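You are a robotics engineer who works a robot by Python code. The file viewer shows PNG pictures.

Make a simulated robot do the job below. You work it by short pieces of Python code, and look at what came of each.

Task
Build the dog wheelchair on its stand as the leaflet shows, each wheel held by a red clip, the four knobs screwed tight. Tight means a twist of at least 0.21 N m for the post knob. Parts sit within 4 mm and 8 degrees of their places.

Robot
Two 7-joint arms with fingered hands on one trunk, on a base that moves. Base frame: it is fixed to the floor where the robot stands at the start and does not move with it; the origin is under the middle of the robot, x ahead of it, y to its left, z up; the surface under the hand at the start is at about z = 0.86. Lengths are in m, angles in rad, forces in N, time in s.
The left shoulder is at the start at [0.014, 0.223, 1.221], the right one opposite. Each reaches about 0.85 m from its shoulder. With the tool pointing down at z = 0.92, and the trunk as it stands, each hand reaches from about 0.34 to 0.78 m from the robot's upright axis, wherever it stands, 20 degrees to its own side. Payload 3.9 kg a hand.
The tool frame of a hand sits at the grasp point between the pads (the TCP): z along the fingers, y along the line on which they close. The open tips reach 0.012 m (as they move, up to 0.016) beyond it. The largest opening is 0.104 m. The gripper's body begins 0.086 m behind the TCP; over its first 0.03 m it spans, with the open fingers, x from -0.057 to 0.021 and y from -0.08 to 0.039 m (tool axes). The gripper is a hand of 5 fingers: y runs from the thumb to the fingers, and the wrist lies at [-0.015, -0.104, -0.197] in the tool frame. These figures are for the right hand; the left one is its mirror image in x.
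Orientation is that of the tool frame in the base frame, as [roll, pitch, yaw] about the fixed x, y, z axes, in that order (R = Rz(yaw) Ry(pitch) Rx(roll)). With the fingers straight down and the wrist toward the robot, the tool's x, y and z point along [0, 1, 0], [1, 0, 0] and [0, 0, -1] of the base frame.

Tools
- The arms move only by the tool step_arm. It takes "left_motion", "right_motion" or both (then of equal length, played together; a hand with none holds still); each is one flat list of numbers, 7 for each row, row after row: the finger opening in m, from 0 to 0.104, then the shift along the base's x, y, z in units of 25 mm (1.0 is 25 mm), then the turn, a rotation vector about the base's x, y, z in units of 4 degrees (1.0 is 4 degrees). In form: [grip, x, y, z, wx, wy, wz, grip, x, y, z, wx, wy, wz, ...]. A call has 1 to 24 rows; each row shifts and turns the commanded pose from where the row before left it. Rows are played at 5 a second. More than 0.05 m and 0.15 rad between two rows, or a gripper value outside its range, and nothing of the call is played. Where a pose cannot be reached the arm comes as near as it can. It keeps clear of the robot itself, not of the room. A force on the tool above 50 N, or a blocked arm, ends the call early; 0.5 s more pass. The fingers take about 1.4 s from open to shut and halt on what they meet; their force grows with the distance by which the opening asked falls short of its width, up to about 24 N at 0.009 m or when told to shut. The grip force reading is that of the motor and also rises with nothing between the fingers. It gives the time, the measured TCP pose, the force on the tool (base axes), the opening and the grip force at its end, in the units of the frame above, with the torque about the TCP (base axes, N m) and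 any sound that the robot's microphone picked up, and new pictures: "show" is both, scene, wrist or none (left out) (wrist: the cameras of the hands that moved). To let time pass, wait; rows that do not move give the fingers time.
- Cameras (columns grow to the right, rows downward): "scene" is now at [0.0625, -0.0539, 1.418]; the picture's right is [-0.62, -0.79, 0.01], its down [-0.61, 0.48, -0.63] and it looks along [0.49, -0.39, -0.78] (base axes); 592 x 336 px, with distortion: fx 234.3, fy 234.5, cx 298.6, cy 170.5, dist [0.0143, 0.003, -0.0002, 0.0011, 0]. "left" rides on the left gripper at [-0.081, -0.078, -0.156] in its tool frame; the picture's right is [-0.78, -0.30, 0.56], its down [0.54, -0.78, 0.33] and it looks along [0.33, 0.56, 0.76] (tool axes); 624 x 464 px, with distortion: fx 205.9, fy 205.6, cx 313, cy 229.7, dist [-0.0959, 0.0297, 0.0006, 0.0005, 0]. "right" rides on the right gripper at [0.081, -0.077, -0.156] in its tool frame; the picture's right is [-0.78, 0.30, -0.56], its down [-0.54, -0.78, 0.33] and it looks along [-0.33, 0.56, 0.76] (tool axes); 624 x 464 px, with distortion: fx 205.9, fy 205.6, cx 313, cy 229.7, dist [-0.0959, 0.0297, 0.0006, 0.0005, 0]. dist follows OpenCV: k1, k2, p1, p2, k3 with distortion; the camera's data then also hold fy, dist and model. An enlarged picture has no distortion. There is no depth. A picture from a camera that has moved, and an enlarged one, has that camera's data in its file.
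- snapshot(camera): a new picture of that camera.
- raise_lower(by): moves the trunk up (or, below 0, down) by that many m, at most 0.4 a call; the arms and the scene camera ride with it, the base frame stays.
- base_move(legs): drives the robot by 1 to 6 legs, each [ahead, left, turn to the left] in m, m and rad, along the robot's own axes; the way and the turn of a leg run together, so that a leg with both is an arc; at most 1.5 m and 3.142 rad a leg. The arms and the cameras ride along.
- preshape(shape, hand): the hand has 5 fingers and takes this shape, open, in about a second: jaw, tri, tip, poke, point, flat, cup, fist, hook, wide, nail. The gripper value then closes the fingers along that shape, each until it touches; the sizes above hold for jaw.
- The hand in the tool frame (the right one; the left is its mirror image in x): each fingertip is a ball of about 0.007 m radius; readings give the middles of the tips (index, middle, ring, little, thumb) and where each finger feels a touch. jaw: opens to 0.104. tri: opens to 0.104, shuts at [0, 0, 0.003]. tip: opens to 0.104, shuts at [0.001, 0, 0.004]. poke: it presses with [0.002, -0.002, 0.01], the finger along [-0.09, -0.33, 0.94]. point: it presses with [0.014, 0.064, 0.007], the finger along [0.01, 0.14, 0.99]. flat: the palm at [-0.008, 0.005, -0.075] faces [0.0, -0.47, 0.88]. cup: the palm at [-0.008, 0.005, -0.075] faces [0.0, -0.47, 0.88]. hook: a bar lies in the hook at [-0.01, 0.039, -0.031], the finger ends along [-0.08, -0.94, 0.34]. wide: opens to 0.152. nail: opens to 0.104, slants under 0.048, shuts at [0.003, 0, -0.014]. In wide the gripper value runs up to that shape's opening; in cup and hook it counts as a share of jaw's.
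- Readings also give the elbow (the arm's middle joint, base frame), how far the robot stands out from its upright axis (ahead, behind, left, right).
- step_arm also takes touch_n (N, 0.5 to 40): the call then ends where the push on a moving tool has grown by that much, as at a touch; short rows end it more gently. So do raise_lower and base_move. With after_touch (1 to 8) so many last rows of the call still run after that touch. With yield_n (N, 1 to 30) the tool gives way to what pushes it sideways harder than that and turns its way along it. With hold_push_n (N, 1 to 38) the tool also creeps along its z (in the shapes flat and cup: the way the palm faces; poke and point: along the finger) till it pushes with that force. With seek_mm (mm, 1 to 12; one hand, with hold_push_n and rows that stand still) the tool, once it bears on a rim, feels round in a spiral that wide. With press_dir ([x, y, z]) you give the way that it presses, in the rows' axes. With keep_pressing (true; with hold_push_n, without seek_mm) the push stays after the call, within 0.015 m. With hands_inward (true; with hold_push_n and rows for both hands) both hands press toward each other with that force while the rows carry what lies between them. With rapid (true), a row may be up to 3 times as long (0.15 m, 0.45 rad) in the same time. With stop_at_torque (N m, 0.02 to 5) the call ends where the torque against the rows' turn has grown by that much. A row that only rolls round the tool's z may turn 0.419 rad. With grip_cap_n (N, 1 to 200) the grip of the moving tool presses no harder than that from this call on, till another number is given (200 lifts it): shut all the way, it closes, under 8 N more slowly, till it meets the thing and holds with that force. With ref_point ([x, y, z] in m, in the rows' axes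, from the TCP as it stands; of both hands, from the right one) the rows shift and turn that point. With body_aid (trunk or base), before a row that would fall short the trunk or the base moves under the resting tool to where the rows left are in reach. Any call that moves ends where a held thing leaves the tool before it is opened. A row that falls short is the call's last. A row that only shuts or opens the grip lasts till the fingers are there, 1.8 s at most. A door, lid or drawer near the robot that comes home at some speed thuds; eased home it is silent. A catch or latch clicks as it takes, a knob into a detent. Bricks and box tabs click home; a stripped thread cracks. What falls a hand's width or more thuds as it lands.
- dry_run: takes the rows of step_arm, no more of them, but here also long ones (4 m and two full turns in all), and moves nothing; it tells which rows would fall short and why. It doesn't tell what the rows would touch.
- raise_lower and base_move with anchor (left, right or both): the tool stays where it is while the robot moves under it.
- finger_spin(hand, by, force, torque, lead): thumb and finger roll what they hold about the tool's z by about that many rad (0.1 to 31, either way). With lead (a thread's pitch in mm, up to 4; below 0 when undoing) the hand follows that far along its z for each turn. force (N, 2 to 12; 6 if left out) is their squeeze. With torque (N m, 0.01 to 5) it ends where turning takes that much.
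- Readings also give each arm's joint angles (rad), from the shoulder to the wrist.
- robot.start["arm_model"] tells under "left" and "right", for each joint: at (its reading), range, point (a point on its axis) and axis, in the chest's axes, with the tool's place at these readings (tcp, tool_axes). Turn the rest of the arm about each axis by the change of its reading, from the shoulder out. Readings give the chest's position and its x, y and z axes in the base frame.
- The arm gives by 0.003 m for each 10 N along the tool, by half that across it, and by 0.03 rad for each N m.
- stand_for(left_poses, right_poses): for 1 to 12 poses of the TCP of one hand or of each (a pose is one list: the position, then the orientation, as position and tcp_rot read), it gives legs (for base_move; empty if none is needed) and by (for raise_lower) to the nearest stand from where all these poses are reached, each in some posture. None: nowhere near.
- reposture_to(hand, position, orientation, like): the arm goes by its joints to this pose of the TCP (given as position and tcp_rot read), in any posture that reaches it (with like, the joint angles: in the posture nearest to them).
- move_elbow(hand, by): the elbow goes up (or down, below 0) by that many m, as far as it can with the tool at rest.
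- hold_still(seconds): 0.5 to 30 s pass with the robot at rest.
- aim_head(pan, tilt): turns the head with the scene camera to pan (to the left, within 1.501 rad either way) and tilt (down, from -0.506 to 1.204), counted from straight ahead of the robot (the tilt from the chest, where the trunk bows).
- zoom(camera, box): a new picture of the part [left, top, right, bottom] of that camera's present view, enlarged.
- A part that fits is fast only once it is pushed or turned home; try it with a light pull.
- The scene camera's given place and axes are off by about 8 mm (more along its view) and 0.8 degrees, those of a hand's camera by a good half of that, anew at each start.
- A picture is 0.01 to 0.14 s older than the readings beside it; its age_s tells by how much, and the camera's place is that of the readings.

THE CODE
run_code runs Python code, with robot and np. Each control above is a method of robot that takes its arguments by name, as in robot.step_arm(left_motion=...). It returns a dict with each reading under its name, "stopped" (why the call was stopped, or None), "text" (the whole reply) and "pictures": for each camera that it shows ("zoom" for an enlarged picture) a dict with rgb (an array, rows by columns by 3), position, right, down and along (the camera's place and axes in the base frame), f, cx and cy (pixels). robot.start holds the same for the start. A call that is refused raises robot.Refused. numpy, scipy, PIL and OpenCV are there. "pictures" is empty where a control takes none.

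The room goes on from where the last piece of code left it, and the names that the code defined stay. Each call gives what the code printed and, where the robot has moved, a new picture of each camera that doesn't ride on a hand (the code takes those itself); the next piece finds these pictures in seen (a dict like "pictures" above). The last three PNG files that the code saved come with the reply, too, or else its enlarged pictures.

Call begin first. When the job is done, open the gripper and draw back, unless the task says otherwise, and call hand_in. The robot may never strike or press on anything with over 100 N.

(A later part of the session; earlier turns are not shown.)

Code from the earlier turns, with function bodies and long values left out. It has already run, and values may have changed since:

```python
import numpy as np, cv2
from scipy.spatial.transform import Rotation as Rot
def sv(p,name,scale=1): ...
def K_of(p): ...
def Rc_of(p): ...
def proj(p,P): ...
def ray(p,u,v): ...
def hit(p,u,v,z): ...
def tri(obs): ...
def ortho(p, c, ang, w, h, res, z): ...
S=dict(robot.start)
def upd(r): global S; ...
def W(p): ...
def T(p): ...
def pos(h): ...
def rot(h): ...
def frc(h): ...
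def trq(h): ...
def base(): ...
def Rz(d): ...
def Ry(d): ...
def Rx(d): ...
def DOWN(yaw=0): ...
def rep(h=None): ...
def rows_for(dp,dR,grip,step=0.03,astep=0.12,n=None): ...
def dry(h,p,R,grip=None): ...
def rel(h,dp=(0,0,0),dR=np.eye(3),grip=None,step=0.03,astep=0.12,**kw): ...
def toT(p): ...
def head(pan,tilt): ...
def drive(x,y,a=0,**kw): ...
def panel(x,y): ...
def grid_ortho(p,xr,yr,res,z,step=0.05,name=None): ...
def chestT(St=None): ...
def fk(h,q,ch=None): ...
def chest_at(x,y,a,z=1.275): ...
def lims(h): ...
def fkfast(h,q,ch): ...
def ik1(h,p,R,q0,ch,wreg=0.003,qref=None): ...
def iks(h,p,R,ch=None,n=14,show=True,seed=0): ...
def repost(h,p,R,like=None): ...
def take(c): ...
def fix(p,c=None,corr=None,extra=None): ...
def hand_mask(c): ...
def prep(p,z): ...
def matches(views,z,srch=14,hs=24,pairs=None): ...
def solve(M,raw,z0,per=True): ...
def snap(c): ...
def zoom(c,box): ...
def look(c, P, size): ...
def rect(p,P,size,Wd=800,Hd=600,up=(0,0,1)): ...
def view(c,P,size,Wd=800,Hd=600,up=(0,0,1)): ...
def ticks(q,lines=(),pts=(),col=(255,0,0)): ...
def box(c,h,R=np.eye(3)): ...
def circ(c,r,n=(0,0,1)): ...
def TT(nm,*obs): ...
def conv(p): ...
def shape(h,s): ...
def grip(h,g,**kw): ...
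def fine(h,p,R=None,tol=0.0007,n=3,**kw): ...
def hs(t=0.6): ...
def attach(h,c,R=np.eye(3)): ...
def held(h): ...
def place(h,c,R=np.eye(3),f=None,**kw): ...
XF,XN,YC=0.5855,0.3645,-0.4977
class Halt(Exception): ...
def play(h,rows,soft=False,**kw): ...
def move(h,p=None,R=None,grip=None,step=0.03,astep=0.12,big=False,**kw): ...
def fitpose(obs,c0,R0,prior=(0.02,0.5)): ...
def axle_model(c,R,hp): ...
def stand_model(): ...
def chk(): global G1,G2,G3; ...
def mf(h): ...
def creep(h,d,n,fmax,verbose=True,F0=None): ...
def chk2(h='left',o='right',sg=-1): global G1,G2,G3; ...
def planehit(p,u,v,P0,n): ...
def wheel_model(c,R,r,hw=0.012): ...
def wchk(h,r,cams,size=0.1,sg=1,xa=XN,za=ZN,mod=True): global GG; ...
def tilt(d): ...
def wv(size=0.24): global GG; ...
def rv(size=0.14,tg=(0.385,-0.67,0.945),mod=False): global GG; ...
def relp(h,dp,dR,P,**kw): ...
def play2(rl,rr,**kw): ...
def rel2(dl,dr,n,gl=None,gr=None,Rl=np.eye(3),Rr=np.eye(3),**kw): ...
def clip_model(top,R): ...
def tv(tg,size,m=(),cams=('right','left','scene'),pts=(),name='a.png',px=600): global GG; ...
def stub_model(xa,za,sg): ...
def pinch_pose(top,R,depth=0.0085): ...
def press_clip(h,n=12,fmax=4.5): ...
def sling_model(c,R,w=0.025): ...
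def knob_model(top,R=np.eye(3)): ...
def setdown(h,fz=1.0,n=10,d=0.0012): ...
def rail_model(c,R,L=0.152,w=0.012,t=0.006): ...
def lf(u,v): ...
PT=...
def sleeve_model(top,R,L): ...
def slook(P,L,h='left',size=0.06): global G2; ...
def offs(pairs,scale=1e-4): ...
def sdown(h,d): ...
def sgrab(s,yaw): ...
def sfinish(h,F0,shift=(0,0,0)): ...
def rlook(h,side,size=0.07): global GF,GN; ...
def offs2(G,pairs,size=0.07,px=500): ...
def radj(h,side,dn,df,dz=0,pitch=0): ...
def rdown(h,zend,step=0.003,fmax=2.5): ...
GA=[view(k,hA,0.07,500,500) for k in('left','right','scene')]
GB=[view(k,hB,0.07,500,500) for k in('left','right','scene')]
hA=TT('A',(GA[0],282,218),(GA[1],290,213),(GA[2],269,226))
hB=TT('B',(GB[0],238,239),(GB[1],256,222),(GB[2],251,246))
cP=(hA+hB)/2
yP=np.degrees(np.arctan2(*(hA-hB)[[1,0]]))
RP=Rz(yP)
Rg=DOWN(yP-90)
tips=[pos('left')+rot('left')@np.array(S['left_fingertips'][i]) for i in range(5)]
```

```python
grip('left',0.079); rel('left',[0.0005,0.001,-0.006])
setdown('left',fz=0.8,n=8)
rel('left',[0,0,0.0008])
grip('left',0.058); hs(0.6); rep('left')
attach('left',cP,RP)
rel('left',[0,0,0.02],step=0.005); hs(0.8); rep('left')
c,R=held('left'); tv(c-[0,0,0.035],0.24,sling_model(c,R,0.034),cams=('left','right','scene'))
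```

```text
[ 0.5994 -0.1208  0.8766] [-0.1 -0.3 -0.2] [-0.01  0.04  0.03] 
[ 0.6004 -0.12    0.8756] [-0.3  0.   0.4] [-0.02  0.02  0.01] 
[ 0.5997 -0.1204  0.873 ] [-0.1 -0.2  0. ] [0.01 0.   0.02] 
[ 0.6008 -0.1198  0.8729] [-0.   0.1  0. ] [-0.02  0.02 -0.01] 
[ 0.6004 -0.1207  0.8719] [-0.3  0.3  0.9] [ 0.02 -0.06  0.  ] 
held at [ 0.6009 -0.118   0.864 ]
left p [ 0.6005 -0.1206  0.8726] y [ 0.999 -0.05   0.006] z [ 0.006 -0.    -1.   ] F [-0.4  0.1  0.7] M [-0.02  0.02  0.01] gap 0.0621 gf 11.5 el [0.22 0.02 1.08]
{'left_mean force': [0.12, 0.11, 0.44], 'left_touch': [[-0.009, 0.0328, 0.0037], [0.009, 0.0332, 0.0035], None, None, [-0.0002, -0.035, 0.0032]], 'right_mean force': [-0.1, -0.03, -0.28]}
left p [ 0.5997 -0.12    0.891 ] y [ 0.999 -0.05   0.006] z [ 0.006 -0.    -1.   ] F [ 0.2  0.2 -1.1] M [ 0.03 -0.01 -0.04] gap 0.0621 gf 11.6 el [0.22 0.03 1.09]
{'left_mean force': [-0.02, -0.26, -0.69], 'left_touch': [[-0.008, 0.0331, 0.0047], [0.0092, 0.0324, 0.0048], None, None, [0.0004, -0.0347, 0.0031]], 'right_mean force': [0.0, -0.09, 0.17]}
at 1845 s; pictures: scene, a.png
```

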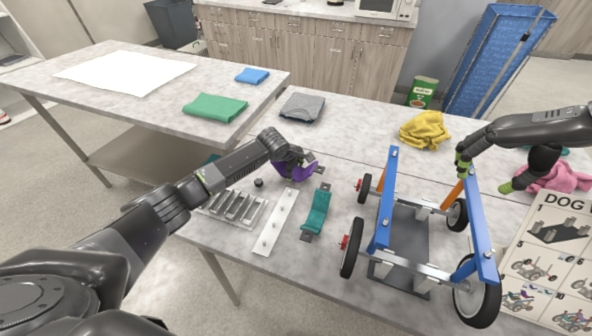

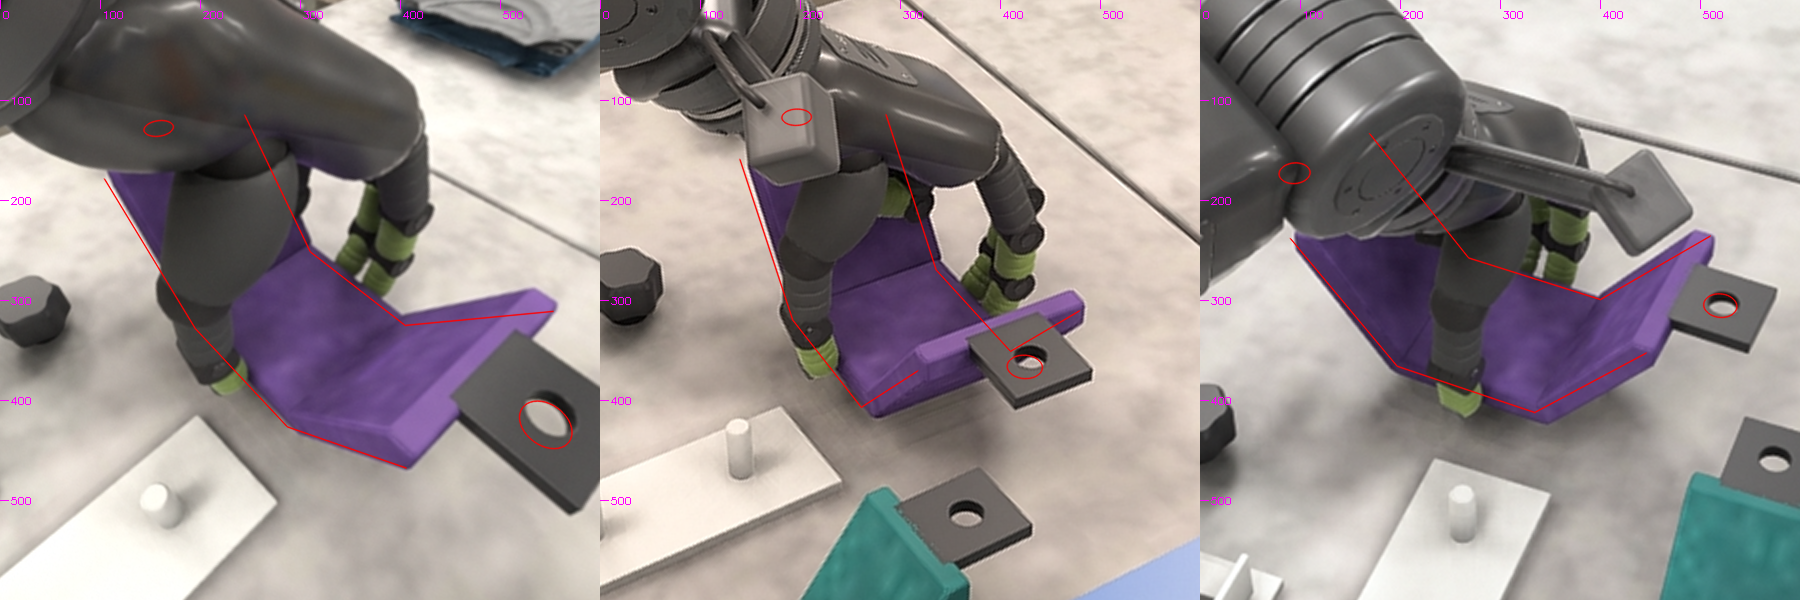

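```python
move('left',[0.58,-0.12,1.05],Rg,step=0.02)
move('left',[0.54,-0.15,1.15],DOWN(0),step=0.02)
move('right',[0.44,-0.64,1.20],DOWN(65))
drive(-0.01,-0.47,0); 
move('right',[0.53,-0.79,1.19],DOWN(60))
R90=Rz(90)
cF=np.array([0.586,YC,1.091+0.005+0.008])
place('left',cF+[0,0,0.08],R90,step=0.02); rep('left'); print(S['left_joint angles'])
place('left',cF+[0,0,0.02],R90,step=0.012); hs(0.5); rep('left')
p=head(-0.05,0.65); hs(0.6)
def slook2(h,row,w,size=0.07):
    global GL,GR
    c,R=held(h); m=sling_model(c,R,w)
    GL=[view(k,PT[row+'L']+[0,0,0.008],size,500,500) for k in('left','right','scene')]
    GR=[view(k,PT[row+'R']+[0,0,0.008],size,500,500) for k in('left','right','scene')]
    sv(np.vstack([np.hstack([ticks(g,m,[PT[row+'L']]) for g in GL]),np.hstack([ticks(g,m,[PT[row+'R']]) for g in GR])]),'a.png')
    print(c.round(4),Rot.from_matrix(R).as_euler('xyz',degrees=True).round(2))
slook2('left','F',0.034,0.09)
```

```text
base [-0.006 -0.465 -0.003] None
left p [ 0.5868 -0.5     1.1373] y [1.    0.002 0.005] z [ 0.005  0.002 -1.   ] F [ 0.3 -0.2 -0.1] M [-0.   -0.04  0.  ] gap 0.0621 gf 11.2 el [ 0.32 -0.25  1.21]
{'left_touch': [[-0.0081, 0.0332, 0.0043], [0.0088, 0.0325, 0.004], None, None, [0.0001, -0.0352, 0.0035]], "left joints allow a turn about the tool's z of": [1.571, -1.047]}
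[1.332, 0.031, -0.977, 1.243, 0.562, -1.635, 0.894]
left p [ 0.587  -0.4975  1.0754] y [ 1.    -0.008  0.007] z [ 0.007 -0.006 -1.   ] F [-0.2 -0.1  0.4] M [-0.02  0.03  0.  ] gap 0.0618 gf 10.5 el [ 0.31 -0.24  1.18]
{'left_mean force': [-0.28, 0.04, -0.7], 'left_touch': [[-0.0088, 0.0325, 0.0043], [0.0087, 0.0332, 0.0046], None, None, [0.0004, -0.0351, 0.0033]], 'right_mean force': [0.0, 0.25, 0.19]}
[ 0.586  -0.497   1.1238] [-6.00e-02  3.40e-01  8.98e+01]
at 1863 s; pictures: scene, a.png
```

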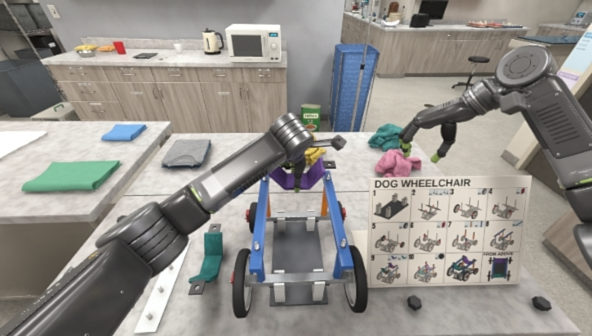

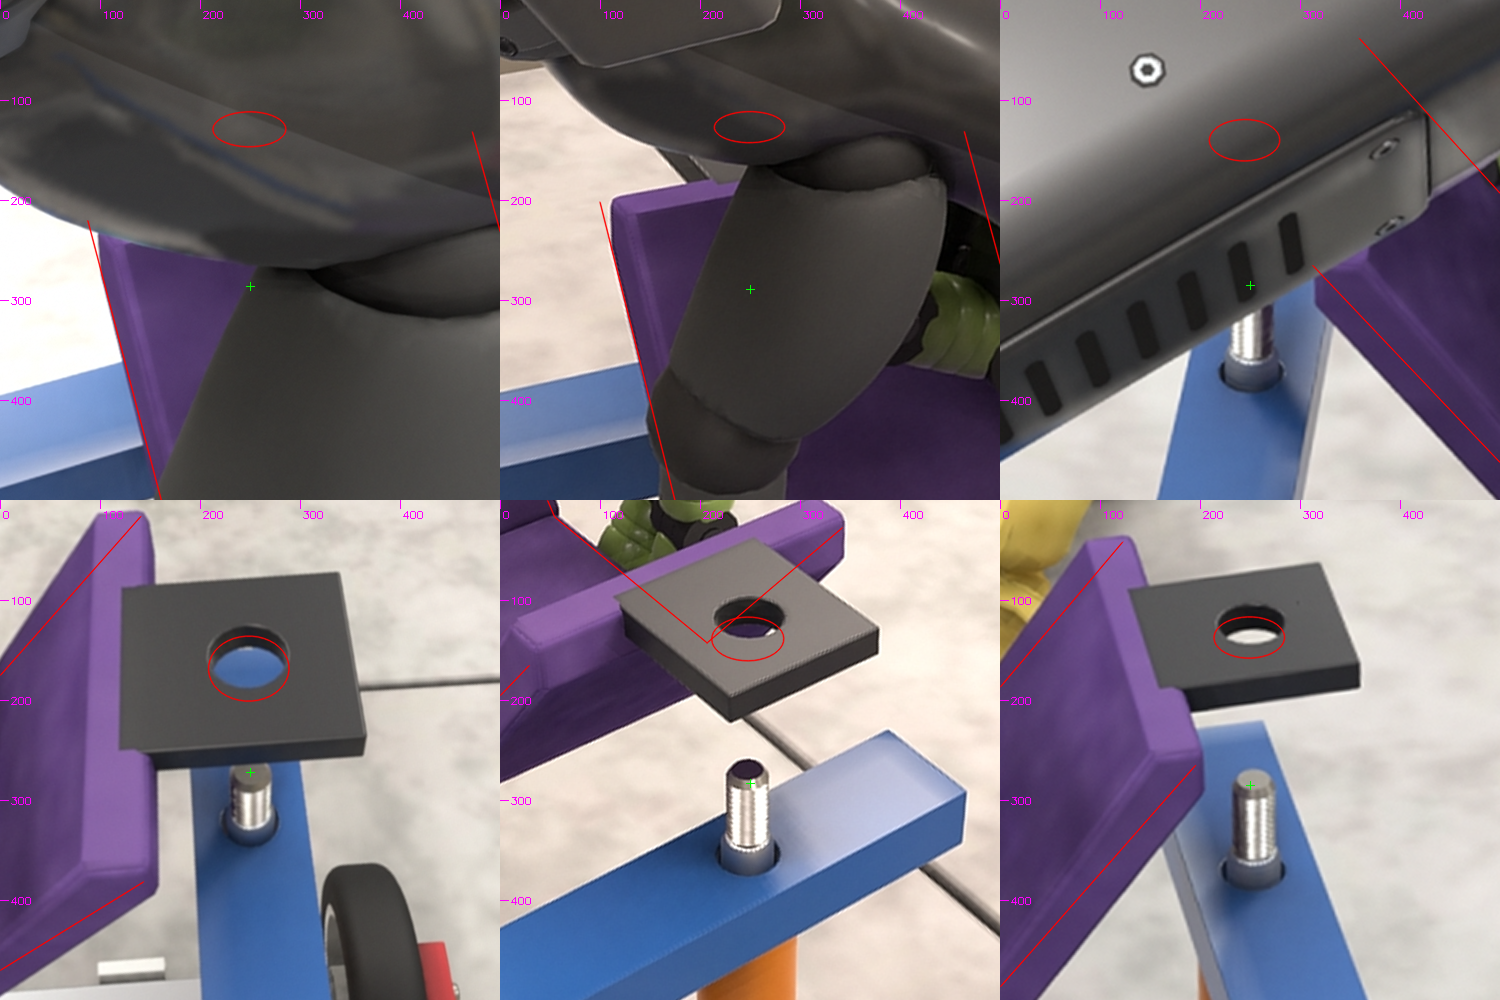

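```python
r=upd(robot.move_elbow(hand='left',by=0.15)); rep('left'); print(S['left_joint angles'])
hs(0.5)
c,R=held('left'); attach('left',c+[0,0,0.002],R)
place('left',[0.586,YC+0.0003,1.104],R,step=0.008); hs(0.8); rep('left')
slook2('left','F',0.034,0.07)
```

```text
left p [ 0.5871 -0.4976  1.0757] y [ 1.    -0.008  0.007] z [ 0.007 -0.006 -1.   ] F [-0.1  0.4 -0.5] M [0.01 0.03 0.01] gap 0.0618 gf 10.1 el [ 0.32 -0.23  1.34]
{'left_touch': [[-0.0099, 0.0323, 0.0037], [0.0096, 0.0326, 0.005], None, None, [0.0002, -0.0353, 0.0031]]}
[1.765, 0.124, -1.892, 1.264, 1.208, -1.093, 1.304]
left p [ 0.5861 -0.4976  1.054 ] y [ 1.    -0.008  0.007] z [ 0.007 -0.006 -1.   ] F [ 0.7  0.3 -1.3] M [-0.03 -0.01  0.  ] gap 0.0617 gf 10.4 el [ 0.33 -0.23  1.32]
{'left_mean force': [0.16, -0.13, -0.88], 'left_touch': [[-0.008, 0.0329, 0.0038], [0.0087, 0.0332, 0.0039], None, None, [-0.0007, -0.0348, 0.0029]], 'right_mean force': [0.36, 0.02, -0.02]}
[ 0.585  -0.4971  1.1044] [-6.00e-02  3.40e-01  8.98e+01]
at 1867 s; pictures: scene, a.png
```

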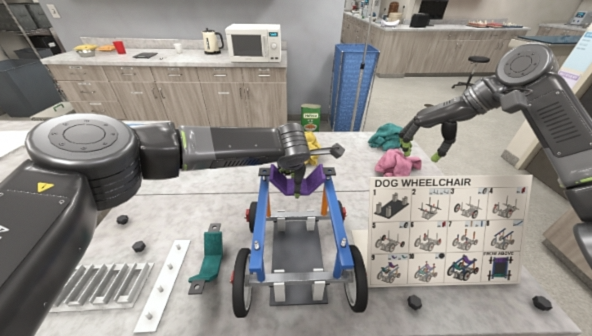

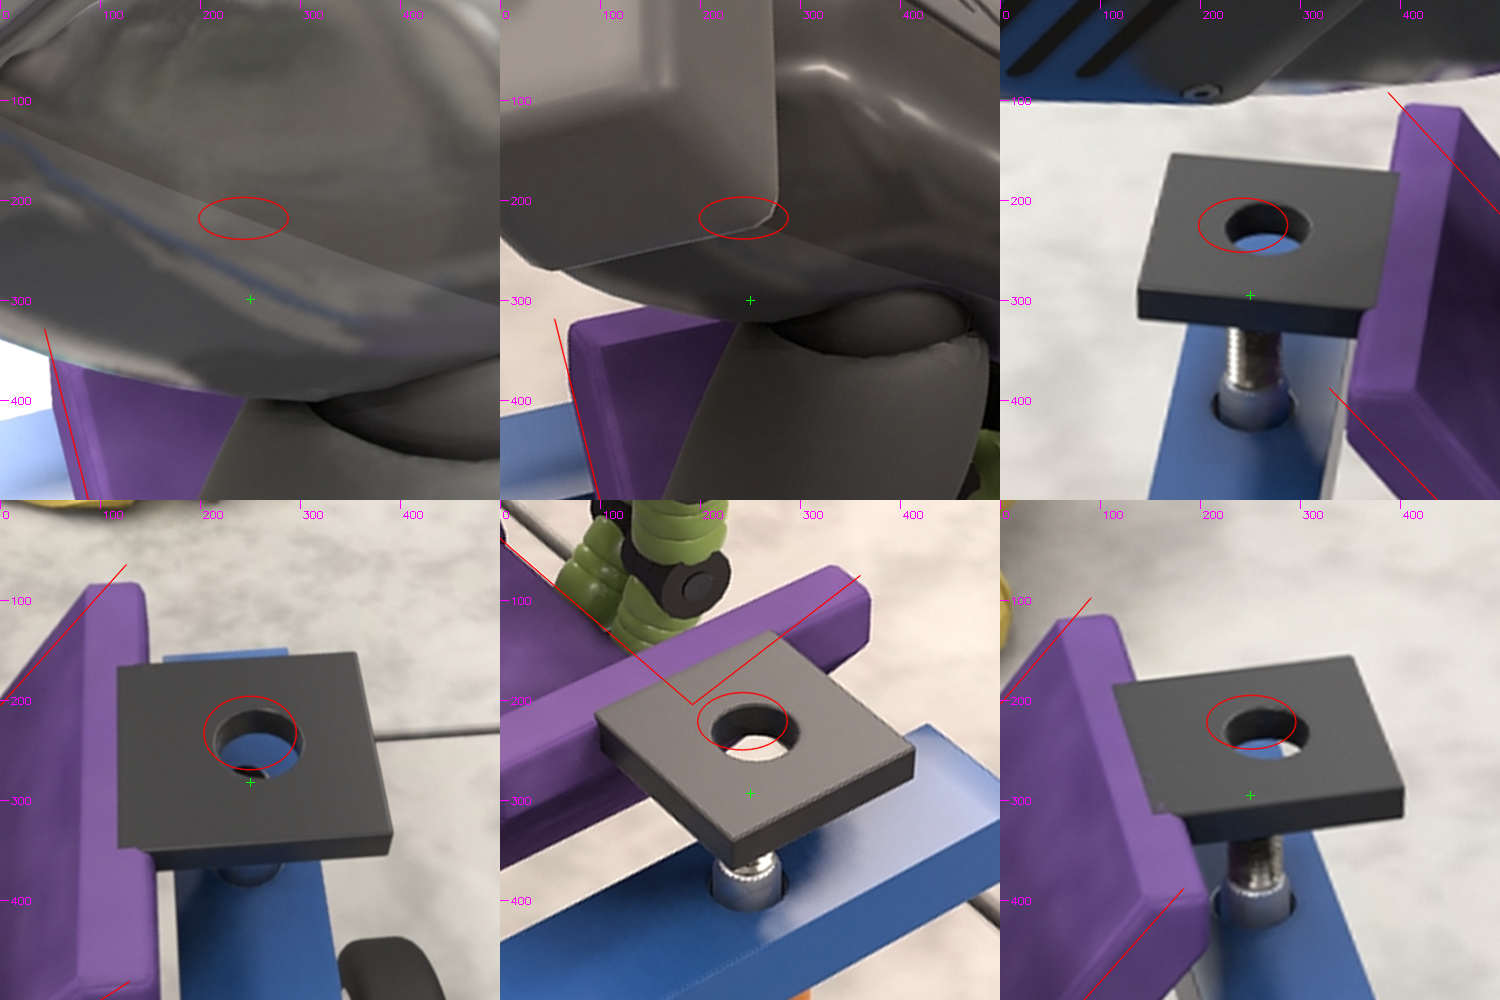

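```python
rel('left',[0,0.002,0]); hs(0.5)
rdown('left',1.076,fmax=1.8)
slook2('left','F',0.034,0.07)
```

```text
F0 [-0.3 -0.2 -0.8]
[ 0.588  -0.4932  1.1007] [ 0.6  0.2 -0. ] [-0.03 -0.01  0.01] 
[ 0.5861 -0.4934  1.0981] [0.2 0.3 0.4] [0.03 0.01 0.02] 
[ 0.5839 -0.4943  1.0954] [ 0.3  0.4 -0.1] [ 0.02 -0.02  0.  ] 
[ 0.5863 -0.4934  1.0929] [-0.2 -0.1  0. ] [-0.03 -0.03  0.01] 
[ 0.5865 -0.4939  1.0895] [0.6 0.1 0.2] [-0.02  0.    0.02] 
[ 0.5869 -0.4941  1.0857] [ 0.3  0.3 -0.3] [0.   0.02 0.01] 
[ 0.586  -0.4951  1.0829] [0.6 0.4 0.1] [ 0.02  0.04 -0.01] 
[ 0.586  -0.4936  1.081 ] [-0.  -0.5  1.4] [ 0.02 -0.06  0.05] 
[ 0.5876 -0.4948  1.078 ] [-0.3 -1.2  1.8] [ 0.01 -0.02  0.01] 
[ 0.5879 -0.495   1.0775] [-0.7 -0.3  3.4] [-0.04 -0.01  0.01] 
[ 0.5879 -0.495   1.0775] [-0.11  0.34 89.8 ]
at 1878 s; pictures: scene, a.png
```

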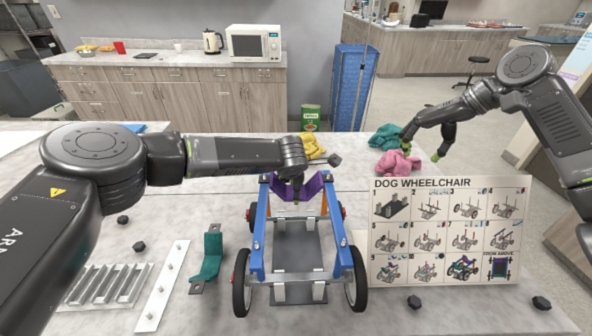

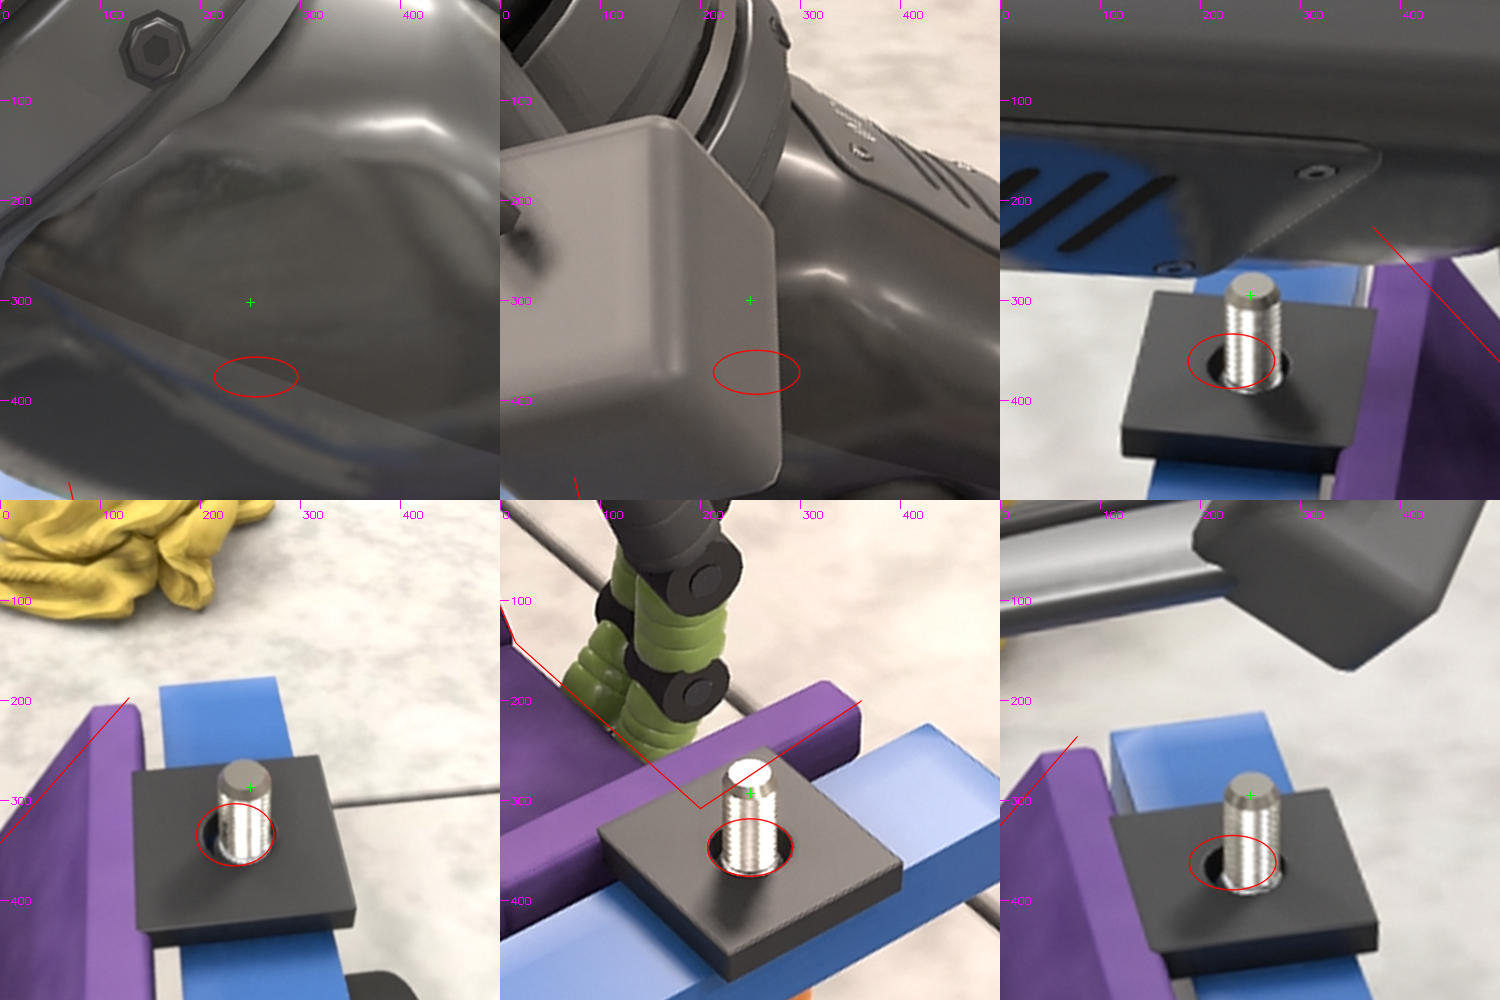

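```python
rel('left',[0,-0.0005,0.001]); grip('left',0.085); hs(0.5); print(mf('left'))
rel('left',[0,0,0.04],step=0.012); rel('left',[0,0,0.08],step=0.025)
hs(0.5); tv([0.586,YC,1.06],0.26,cams=('left','right','scene'),name='b.png')
move('left',[0.48,-0.27,1.17],DOWN(-45))
move('right',[0.42,-0.70,1.20],DOWN(68))
drive(-0.08,-0.40,0)
move('left',[0.45,-0.22,1.10],DOWN(-85),grip=0.066)
move('left',[0.45,-0.235,1.02],DOWN(-90)); p=head(0.25,0.85); hs(0.6)
hA=np.array([0.545,-0.249,0.921]); hB=np.array([0.365,-0.243,0.921])
GA=[view(k,hA,0.07,500,500) for k in('left','right','scene')]
GB=[view(k,hB,0.07,500,500) for k in('left','right','scene')]
sv(np.vstack([np.hstack([ticks(g) for g in GA]),np.hstack([ticks(g) for g in GB])]),'a.png'); rep(); print(S['left_joint angles'])
```

```text
[ 0.26794267 -0.3036556  -0.14      ]
base [-0.084 -0.402 -0.003] None
left p [ 0.4518 -0.2346  1.0207] y [ 0.003 -1.     0.001] z [-0.002 -0.001 -1.   ] F [ 0.5  0.8 -0.1] M [ 0.03  0.   -0.01] gap 0.0659 gf 0.1 el [0.2  0.01 1.25]
right p [ 0.3456 -0.6369  1.2013] y [0.376 0.927 0.004] z [-0.002  0.005 -1.   ] F [-0.2 -0.6  0.1] M [ 0.03 -0.02 -0.06] gap 0.044 gf 0.1 el [ 0.12 -0.88  1.22]
{'left_mean force': [0.19, -0.08, 0.15], 'right_mean force': [-0.11, 0.5, 0.11]}
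[1.464, 0.67, -1.581, 1.194, 2.119, -1.175, -1.19]
at 1894 s; pictures: scene, b.png, a.png
```

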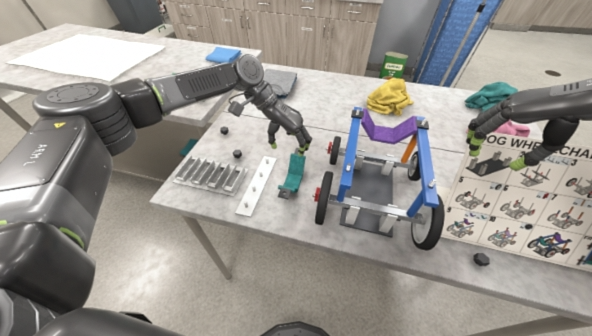

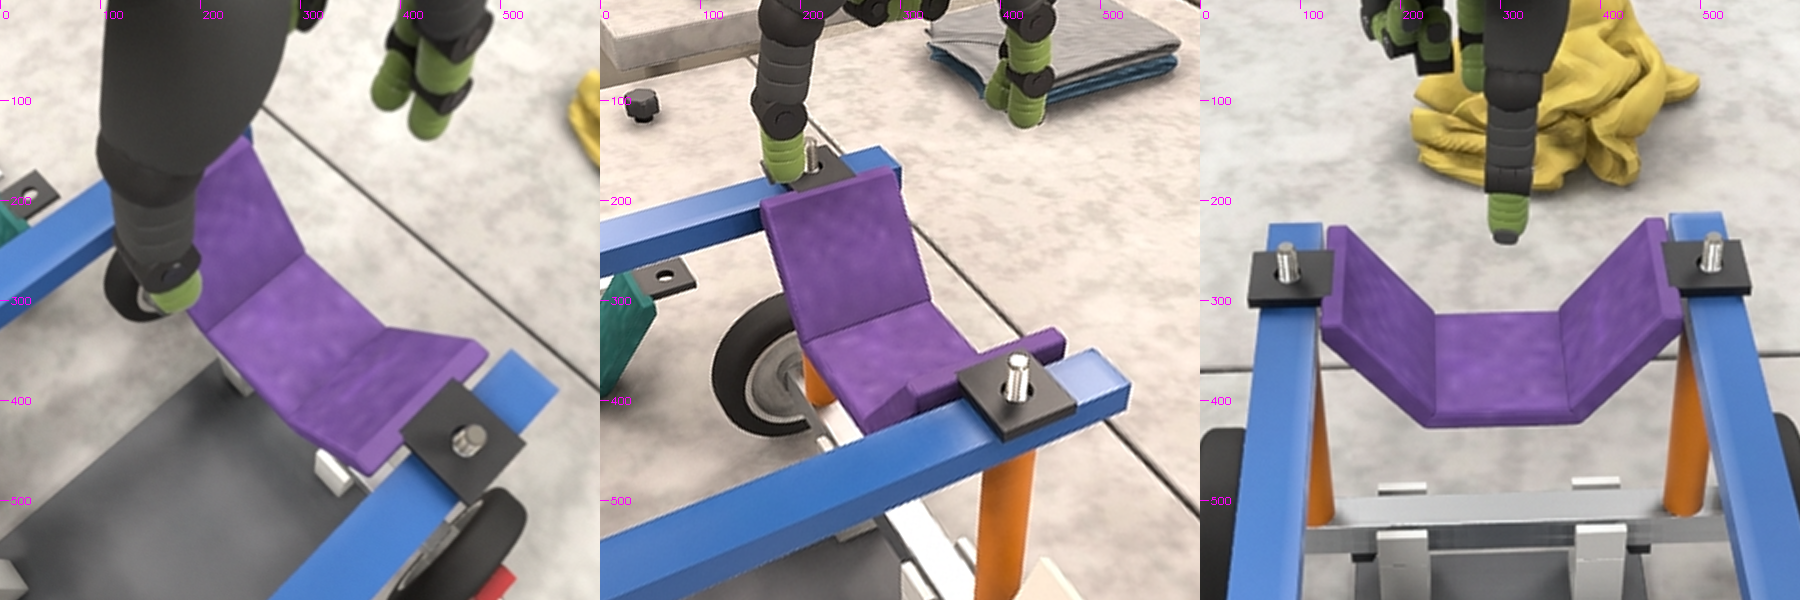

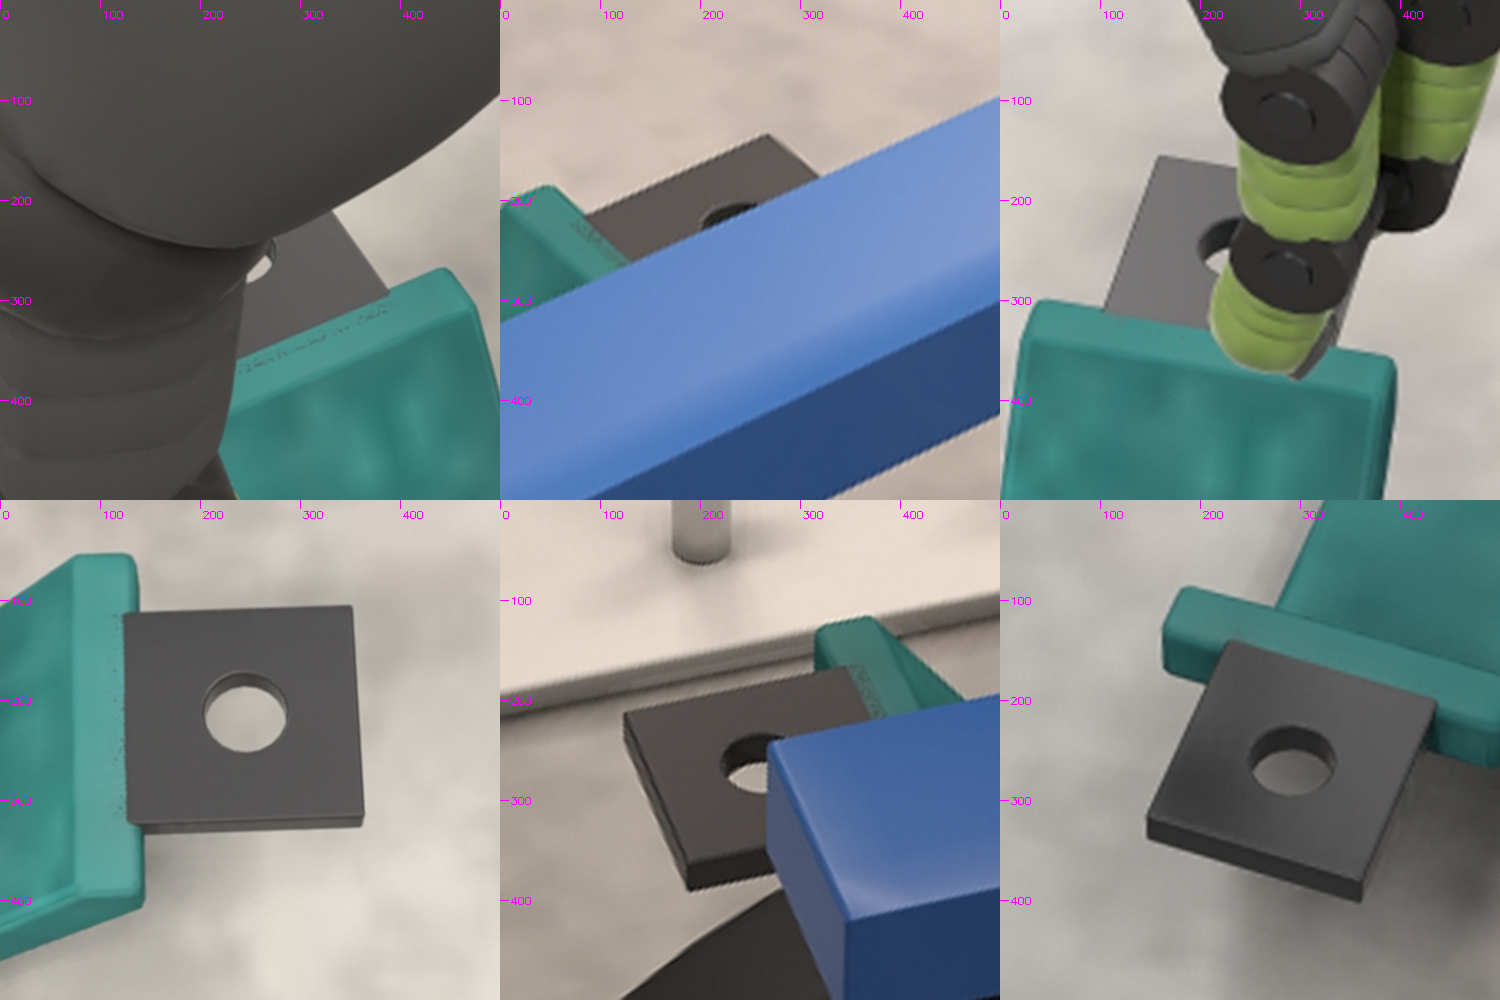

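```python
hA=TT('A',(GA[0],233,250),(GA[1],243,228),(GA[2],240,247))
hB=TT('B',(GB[0],245,212),(GB[1],263,263),(GB[2],292,261))
cT=(hA+hB)/2; cT[2]=0.922; yT=np.degrees(np.arctan2(*(hA-hB)[[1,0]])); print(cT,yT,np.linalg.norm(hA-hB))
RTl=Rz(yT); Rg=DOWN(yT-90)
move('left',[cT[0],cT[1],0.94],Rg,grip=0.064)
fine('left',[cT[0],cT[1],0.879],Rg,step=0.012); hs(0.6); rep('left')
setdown('left',fz=0.8,n=8)
rel('left',[0,0,0.0008])
grip('left',0.037); hs(0.6); rep('left')
attach('left',cT,RTl)
rel('left',[0,0,0.02],step=0.005); hs(0.8); rep('left')
c,R=held('left'); tv(c-[0,0,0.035],0.24,sling_model(c,R,0.025),cams=('left','right','scene'))
```

```text
A [ 0.5452 -0.2468  0.9222] [2.5 7.  8.2]
B [ 0.3652 -0.2485  0.9223] [3.1 6.1 7.8]
[ 0.45524722 -0.24767443  0.922     ] 0.5340788253849766 0.18000650129649623
left p [ 0.4553 -0.2479  0.8795] y [ 0.013 -1.     0.001] z [ 0.005 -0.001 -1.   ] F [-0.3 -0.3 -1.1] M [-0.01  0.02 -0.01] gap 0.064 gf 0.0 el [ 0.2  -0.04  1.18]
{'left_mean force': [0.08, -0.08, 0.32], 'right_mean force': [-0.11, 0.22, -0.11]}
[ 0.4574 -0.2474  0.8777] [ 0.1 -0.1  0.2] [-0.    0.03 -0.02] 
[ 0.4556 -0.2468  0.8753] [ 0.  -0.1 -0.3] [0.01 0.01 0.03] 
[ 0.4564 -0.2462  0.8737] [ 0.2 -0.  -0.2] [ 0.    0.02 -0.02] 
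[ 0.4568 -0.2483  0.8737] [ 0.1 -0.1 -0.2] [0.01 0.   0.01] 
[ 0.457  -0.2478  0.8732] [ 0.1 -0.3  0.4] [-0.01 -0.03  0.04] 
[ 0.4572 -0.2485  0.8715] [ 0.  -0.1  1.8] [-0.08 -0.06  0.03] 
held at [ 0.457  -0.2476  0.9219]
left p [ 0.457  -0.2489  0.8724] y [ 0.013 -1.     0.001] z [ 0.005 -0.001 -1.   ] F [ 0.2 -1.2  3.2] M [-0.01  0.01  0.  ] gap 0.0442 gf 18.7 el [ 0.2  -0.04  1.18]
{'left_mean force': [-0.44, -0.31, 2.81], 'left_touch': [[-0.0091, 0.0272, 0.005], [0.0086, 0.0279, 0.004], None, None, [-0.0007, -0.0254, 0.0035]], 'right_mean force': [-0.12, 0.22, -0.26]}
left p [ 0.4571 -0.2483  0.8903] y [ 0.013 -1.     0.001] z [ 0.005 -0.001 -1.   ] F [-0.2  0.5 -0.5] M [-0.   -0.02  0.02] gap 0.0439 gf 17.9 el [ 0.2  -0.03  1.18]
{'left_mean force': [-0.1, -0.07, -0.47], 'left_touch': [[-0.0094, 0.0271, 0.0042], [0.0076, 0.027, 0.0041], None, None, [0.0001, -0.0248, 0.003]], 'right_mean force': [-0.31, 0.04, 0.09]}
at 1910 s; pictures: scene, a.png
```

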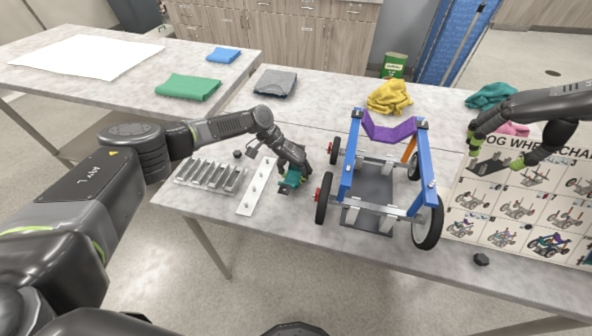

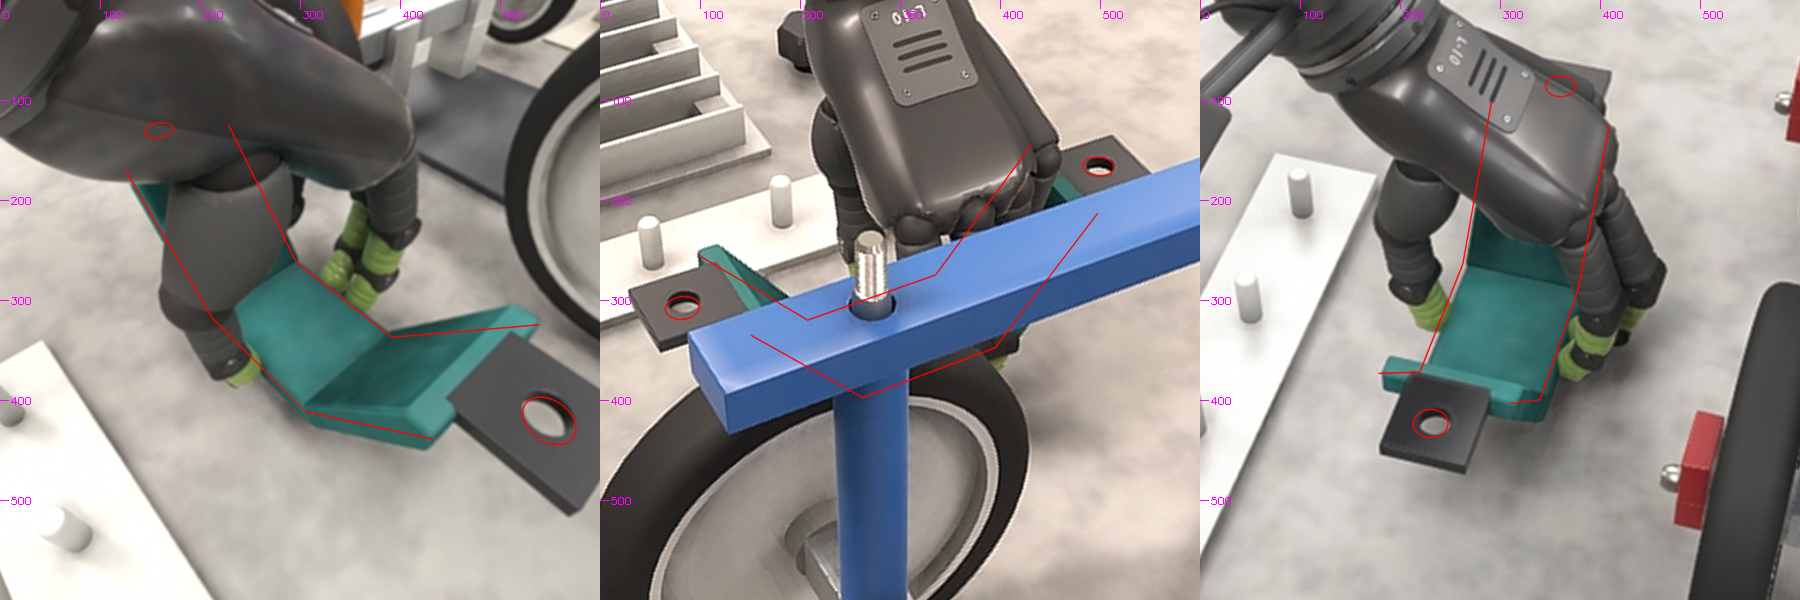

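```python
move('left',[0.45,-0.22,1.03],Rg,step=0.02)
move('left',[0.43,-0.20,1.15],DOWN(-50),step=0.02,astep=0.06)
move('left',[0.42,-0.22,1.15],DOWN(0),step=0.02,astep=0.06)
move('right',[0.40,-0.72,1.20],DOWN(68))
drive(-0.13,-0.48,0)
move('right',[0.39,-0.80,1.19],DOWN(72))
cN=np.array([0.3655,YC,1.104])
place('left',cN+[0,0,0.08],R90,step=0.02); rep('left'); print(S['left_joint angles'])
place('left',cN+[0,0,0.02],R90,step=0.012); hs(0.5); rep('left')
place('left',cN+[0,0,0.003],R90,step=0.008)
p=head(-0.03,0.7); hs(0.8)
slook2('left','N',0.025,0.07); rep('left')
```

```text
base [-0.131 -0.48  -0.006] None
left p [ 0.3664 -0.4959  1.1363] y [1.    0.004 0.001] z [ 0.001  0.003 -1.   ] F [-0.3 -0.8 -1.4] M [ 0.03  0.04 -0.02] gap 0.0436 gf 17.3 el [ 0.19 -0.19  1.37]
{'left_touch': [[-0.0094, 0.0268, 0.0033], [0.0086, 0.027, 0.0046], None, None, [0.0005, -0.0253, 0.0036]], "left joints allow a turn about the tool's z of": [2.618, -1.92]}
[1.883, 0.279, -1.772, 1.714, 1.199, -1.346, 1.515]
left p [ 0.3673 -0.4958  1.0749] y [1.    0.002 0.001] z [ 0.001  0.004 -1.   ] F [-0.   0.9  0.9] M [-0.01  0.03 -0.04] gap 0.0433 gf 16.9 el [ 0.19 -0.19  1.34]
{'left_mean force': [-0.06, -0.04, -0.52], 'left_touch': [[-0.0086, 0.0275, 0.0039], [0.0085, 0.0271, 0.0041], None, None, [0.0003, -0.0254, 0.0026]], 'right_mean force': [-0.34, -0.03, 0.04]}
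[ 0.3662 -0.4982  1.1053] [ 7.000e-02 -6.000e-02  8.992e+01]
left p [ 0.3674 -0.4963  1.0557] y [ 1.     0.002 -0.001] z [-0.001  0.006 -1.   ] F [ 0.6 -0.1  0.1] M [-0.    0.01  0.03] gap 0.0433 gf 17.6 el [ 0.19 -0.19  1.34]
{'left_mean force': [0.05, 0.12, -0.69], 'left_touch': [[-0.0086, 0.0267, 0.0038], [0.0081, 0.0271, 0.0036], None, None, [0.0, -0.0252, 0.0027]], 'right_mean force': [-0.09, 0.18, 0.03]}
at 1932 s; pictures: scene, a.png
```

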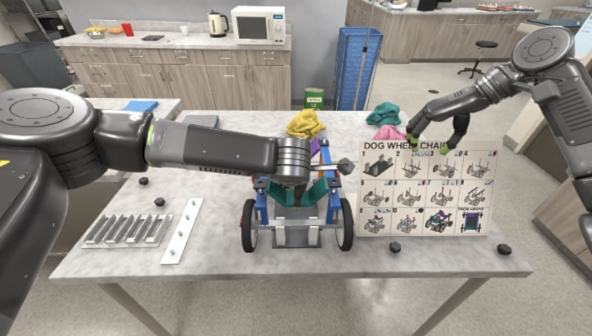

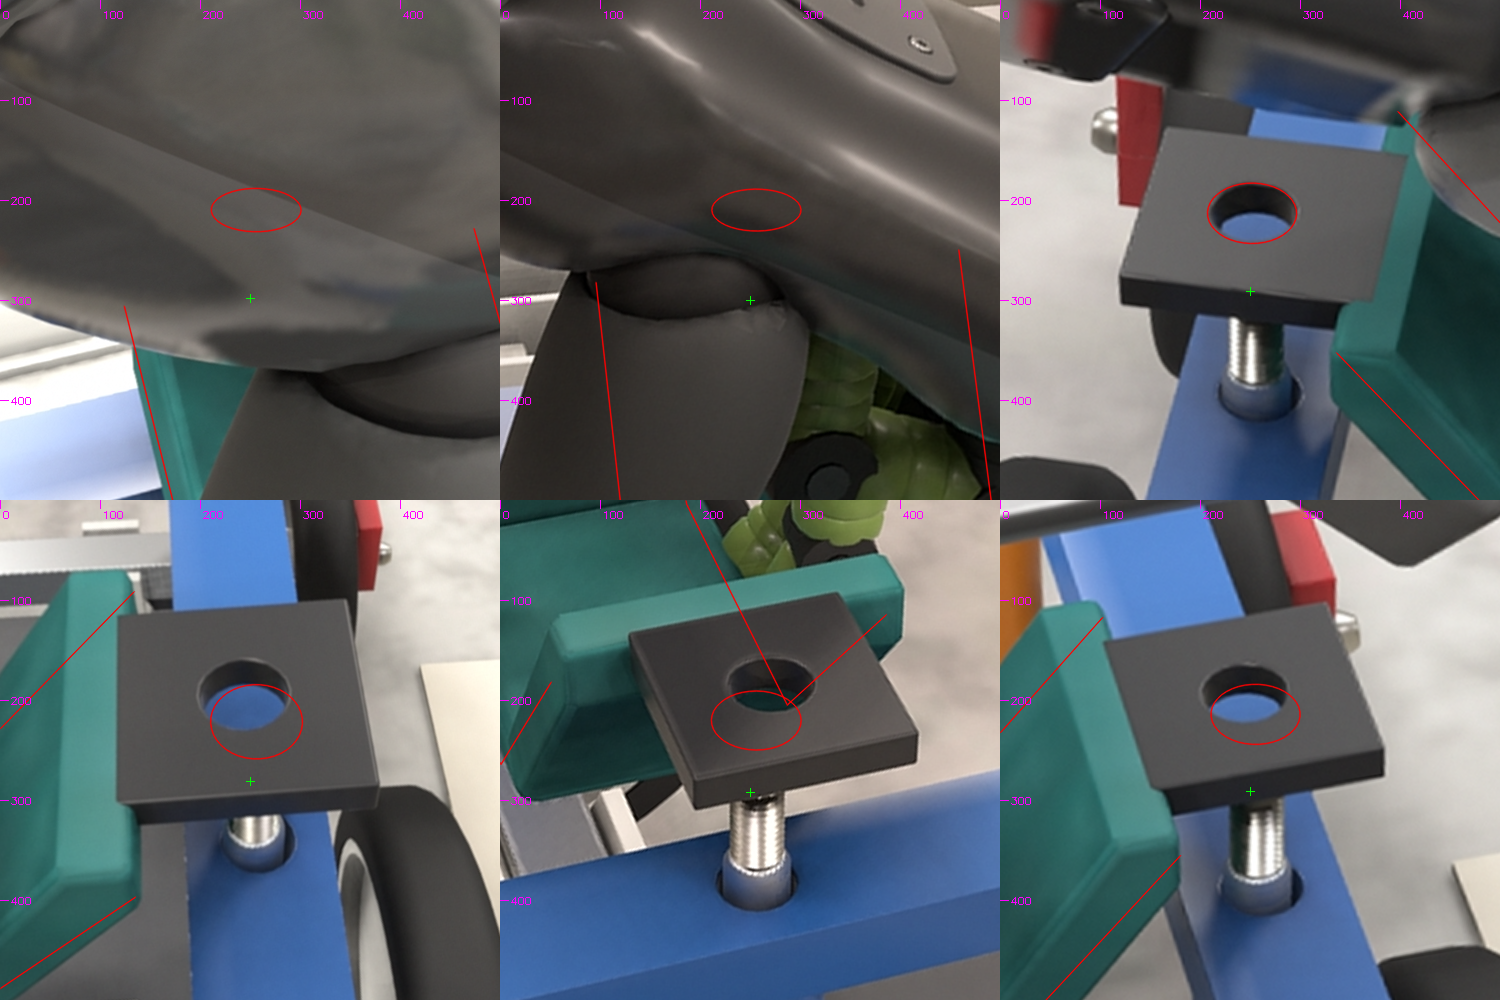

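```python
dr=offs2(GR,[(0,244,254),(1,271,257),(2,244,258)])
dl=np.array([-0.0005,-0.0008,0])
yaw=-np.degrees((dl[0]-dr[0])/0.18); print(yaw)
relp('left',(dl+dr)/2+[0,0,-0.003],Rx(0.4)@Rz(yaw*0.8),held('left')[0],astep=0.02); hs(0.8)
slook2('left','N',0.025,0.07)
```

```text
shift [-2.5 -1.3] res [ 0.1 -0.  -0.1] [[-0.07, -1.0], [0.95, -0.3], [-0.24, -0.97]]
-0.6346223256616853
[ 0.3635 -0.4974  1.1027] [ 0.13 -0.57 89.46]
at 1934 s; pictures: scene, a.png
```

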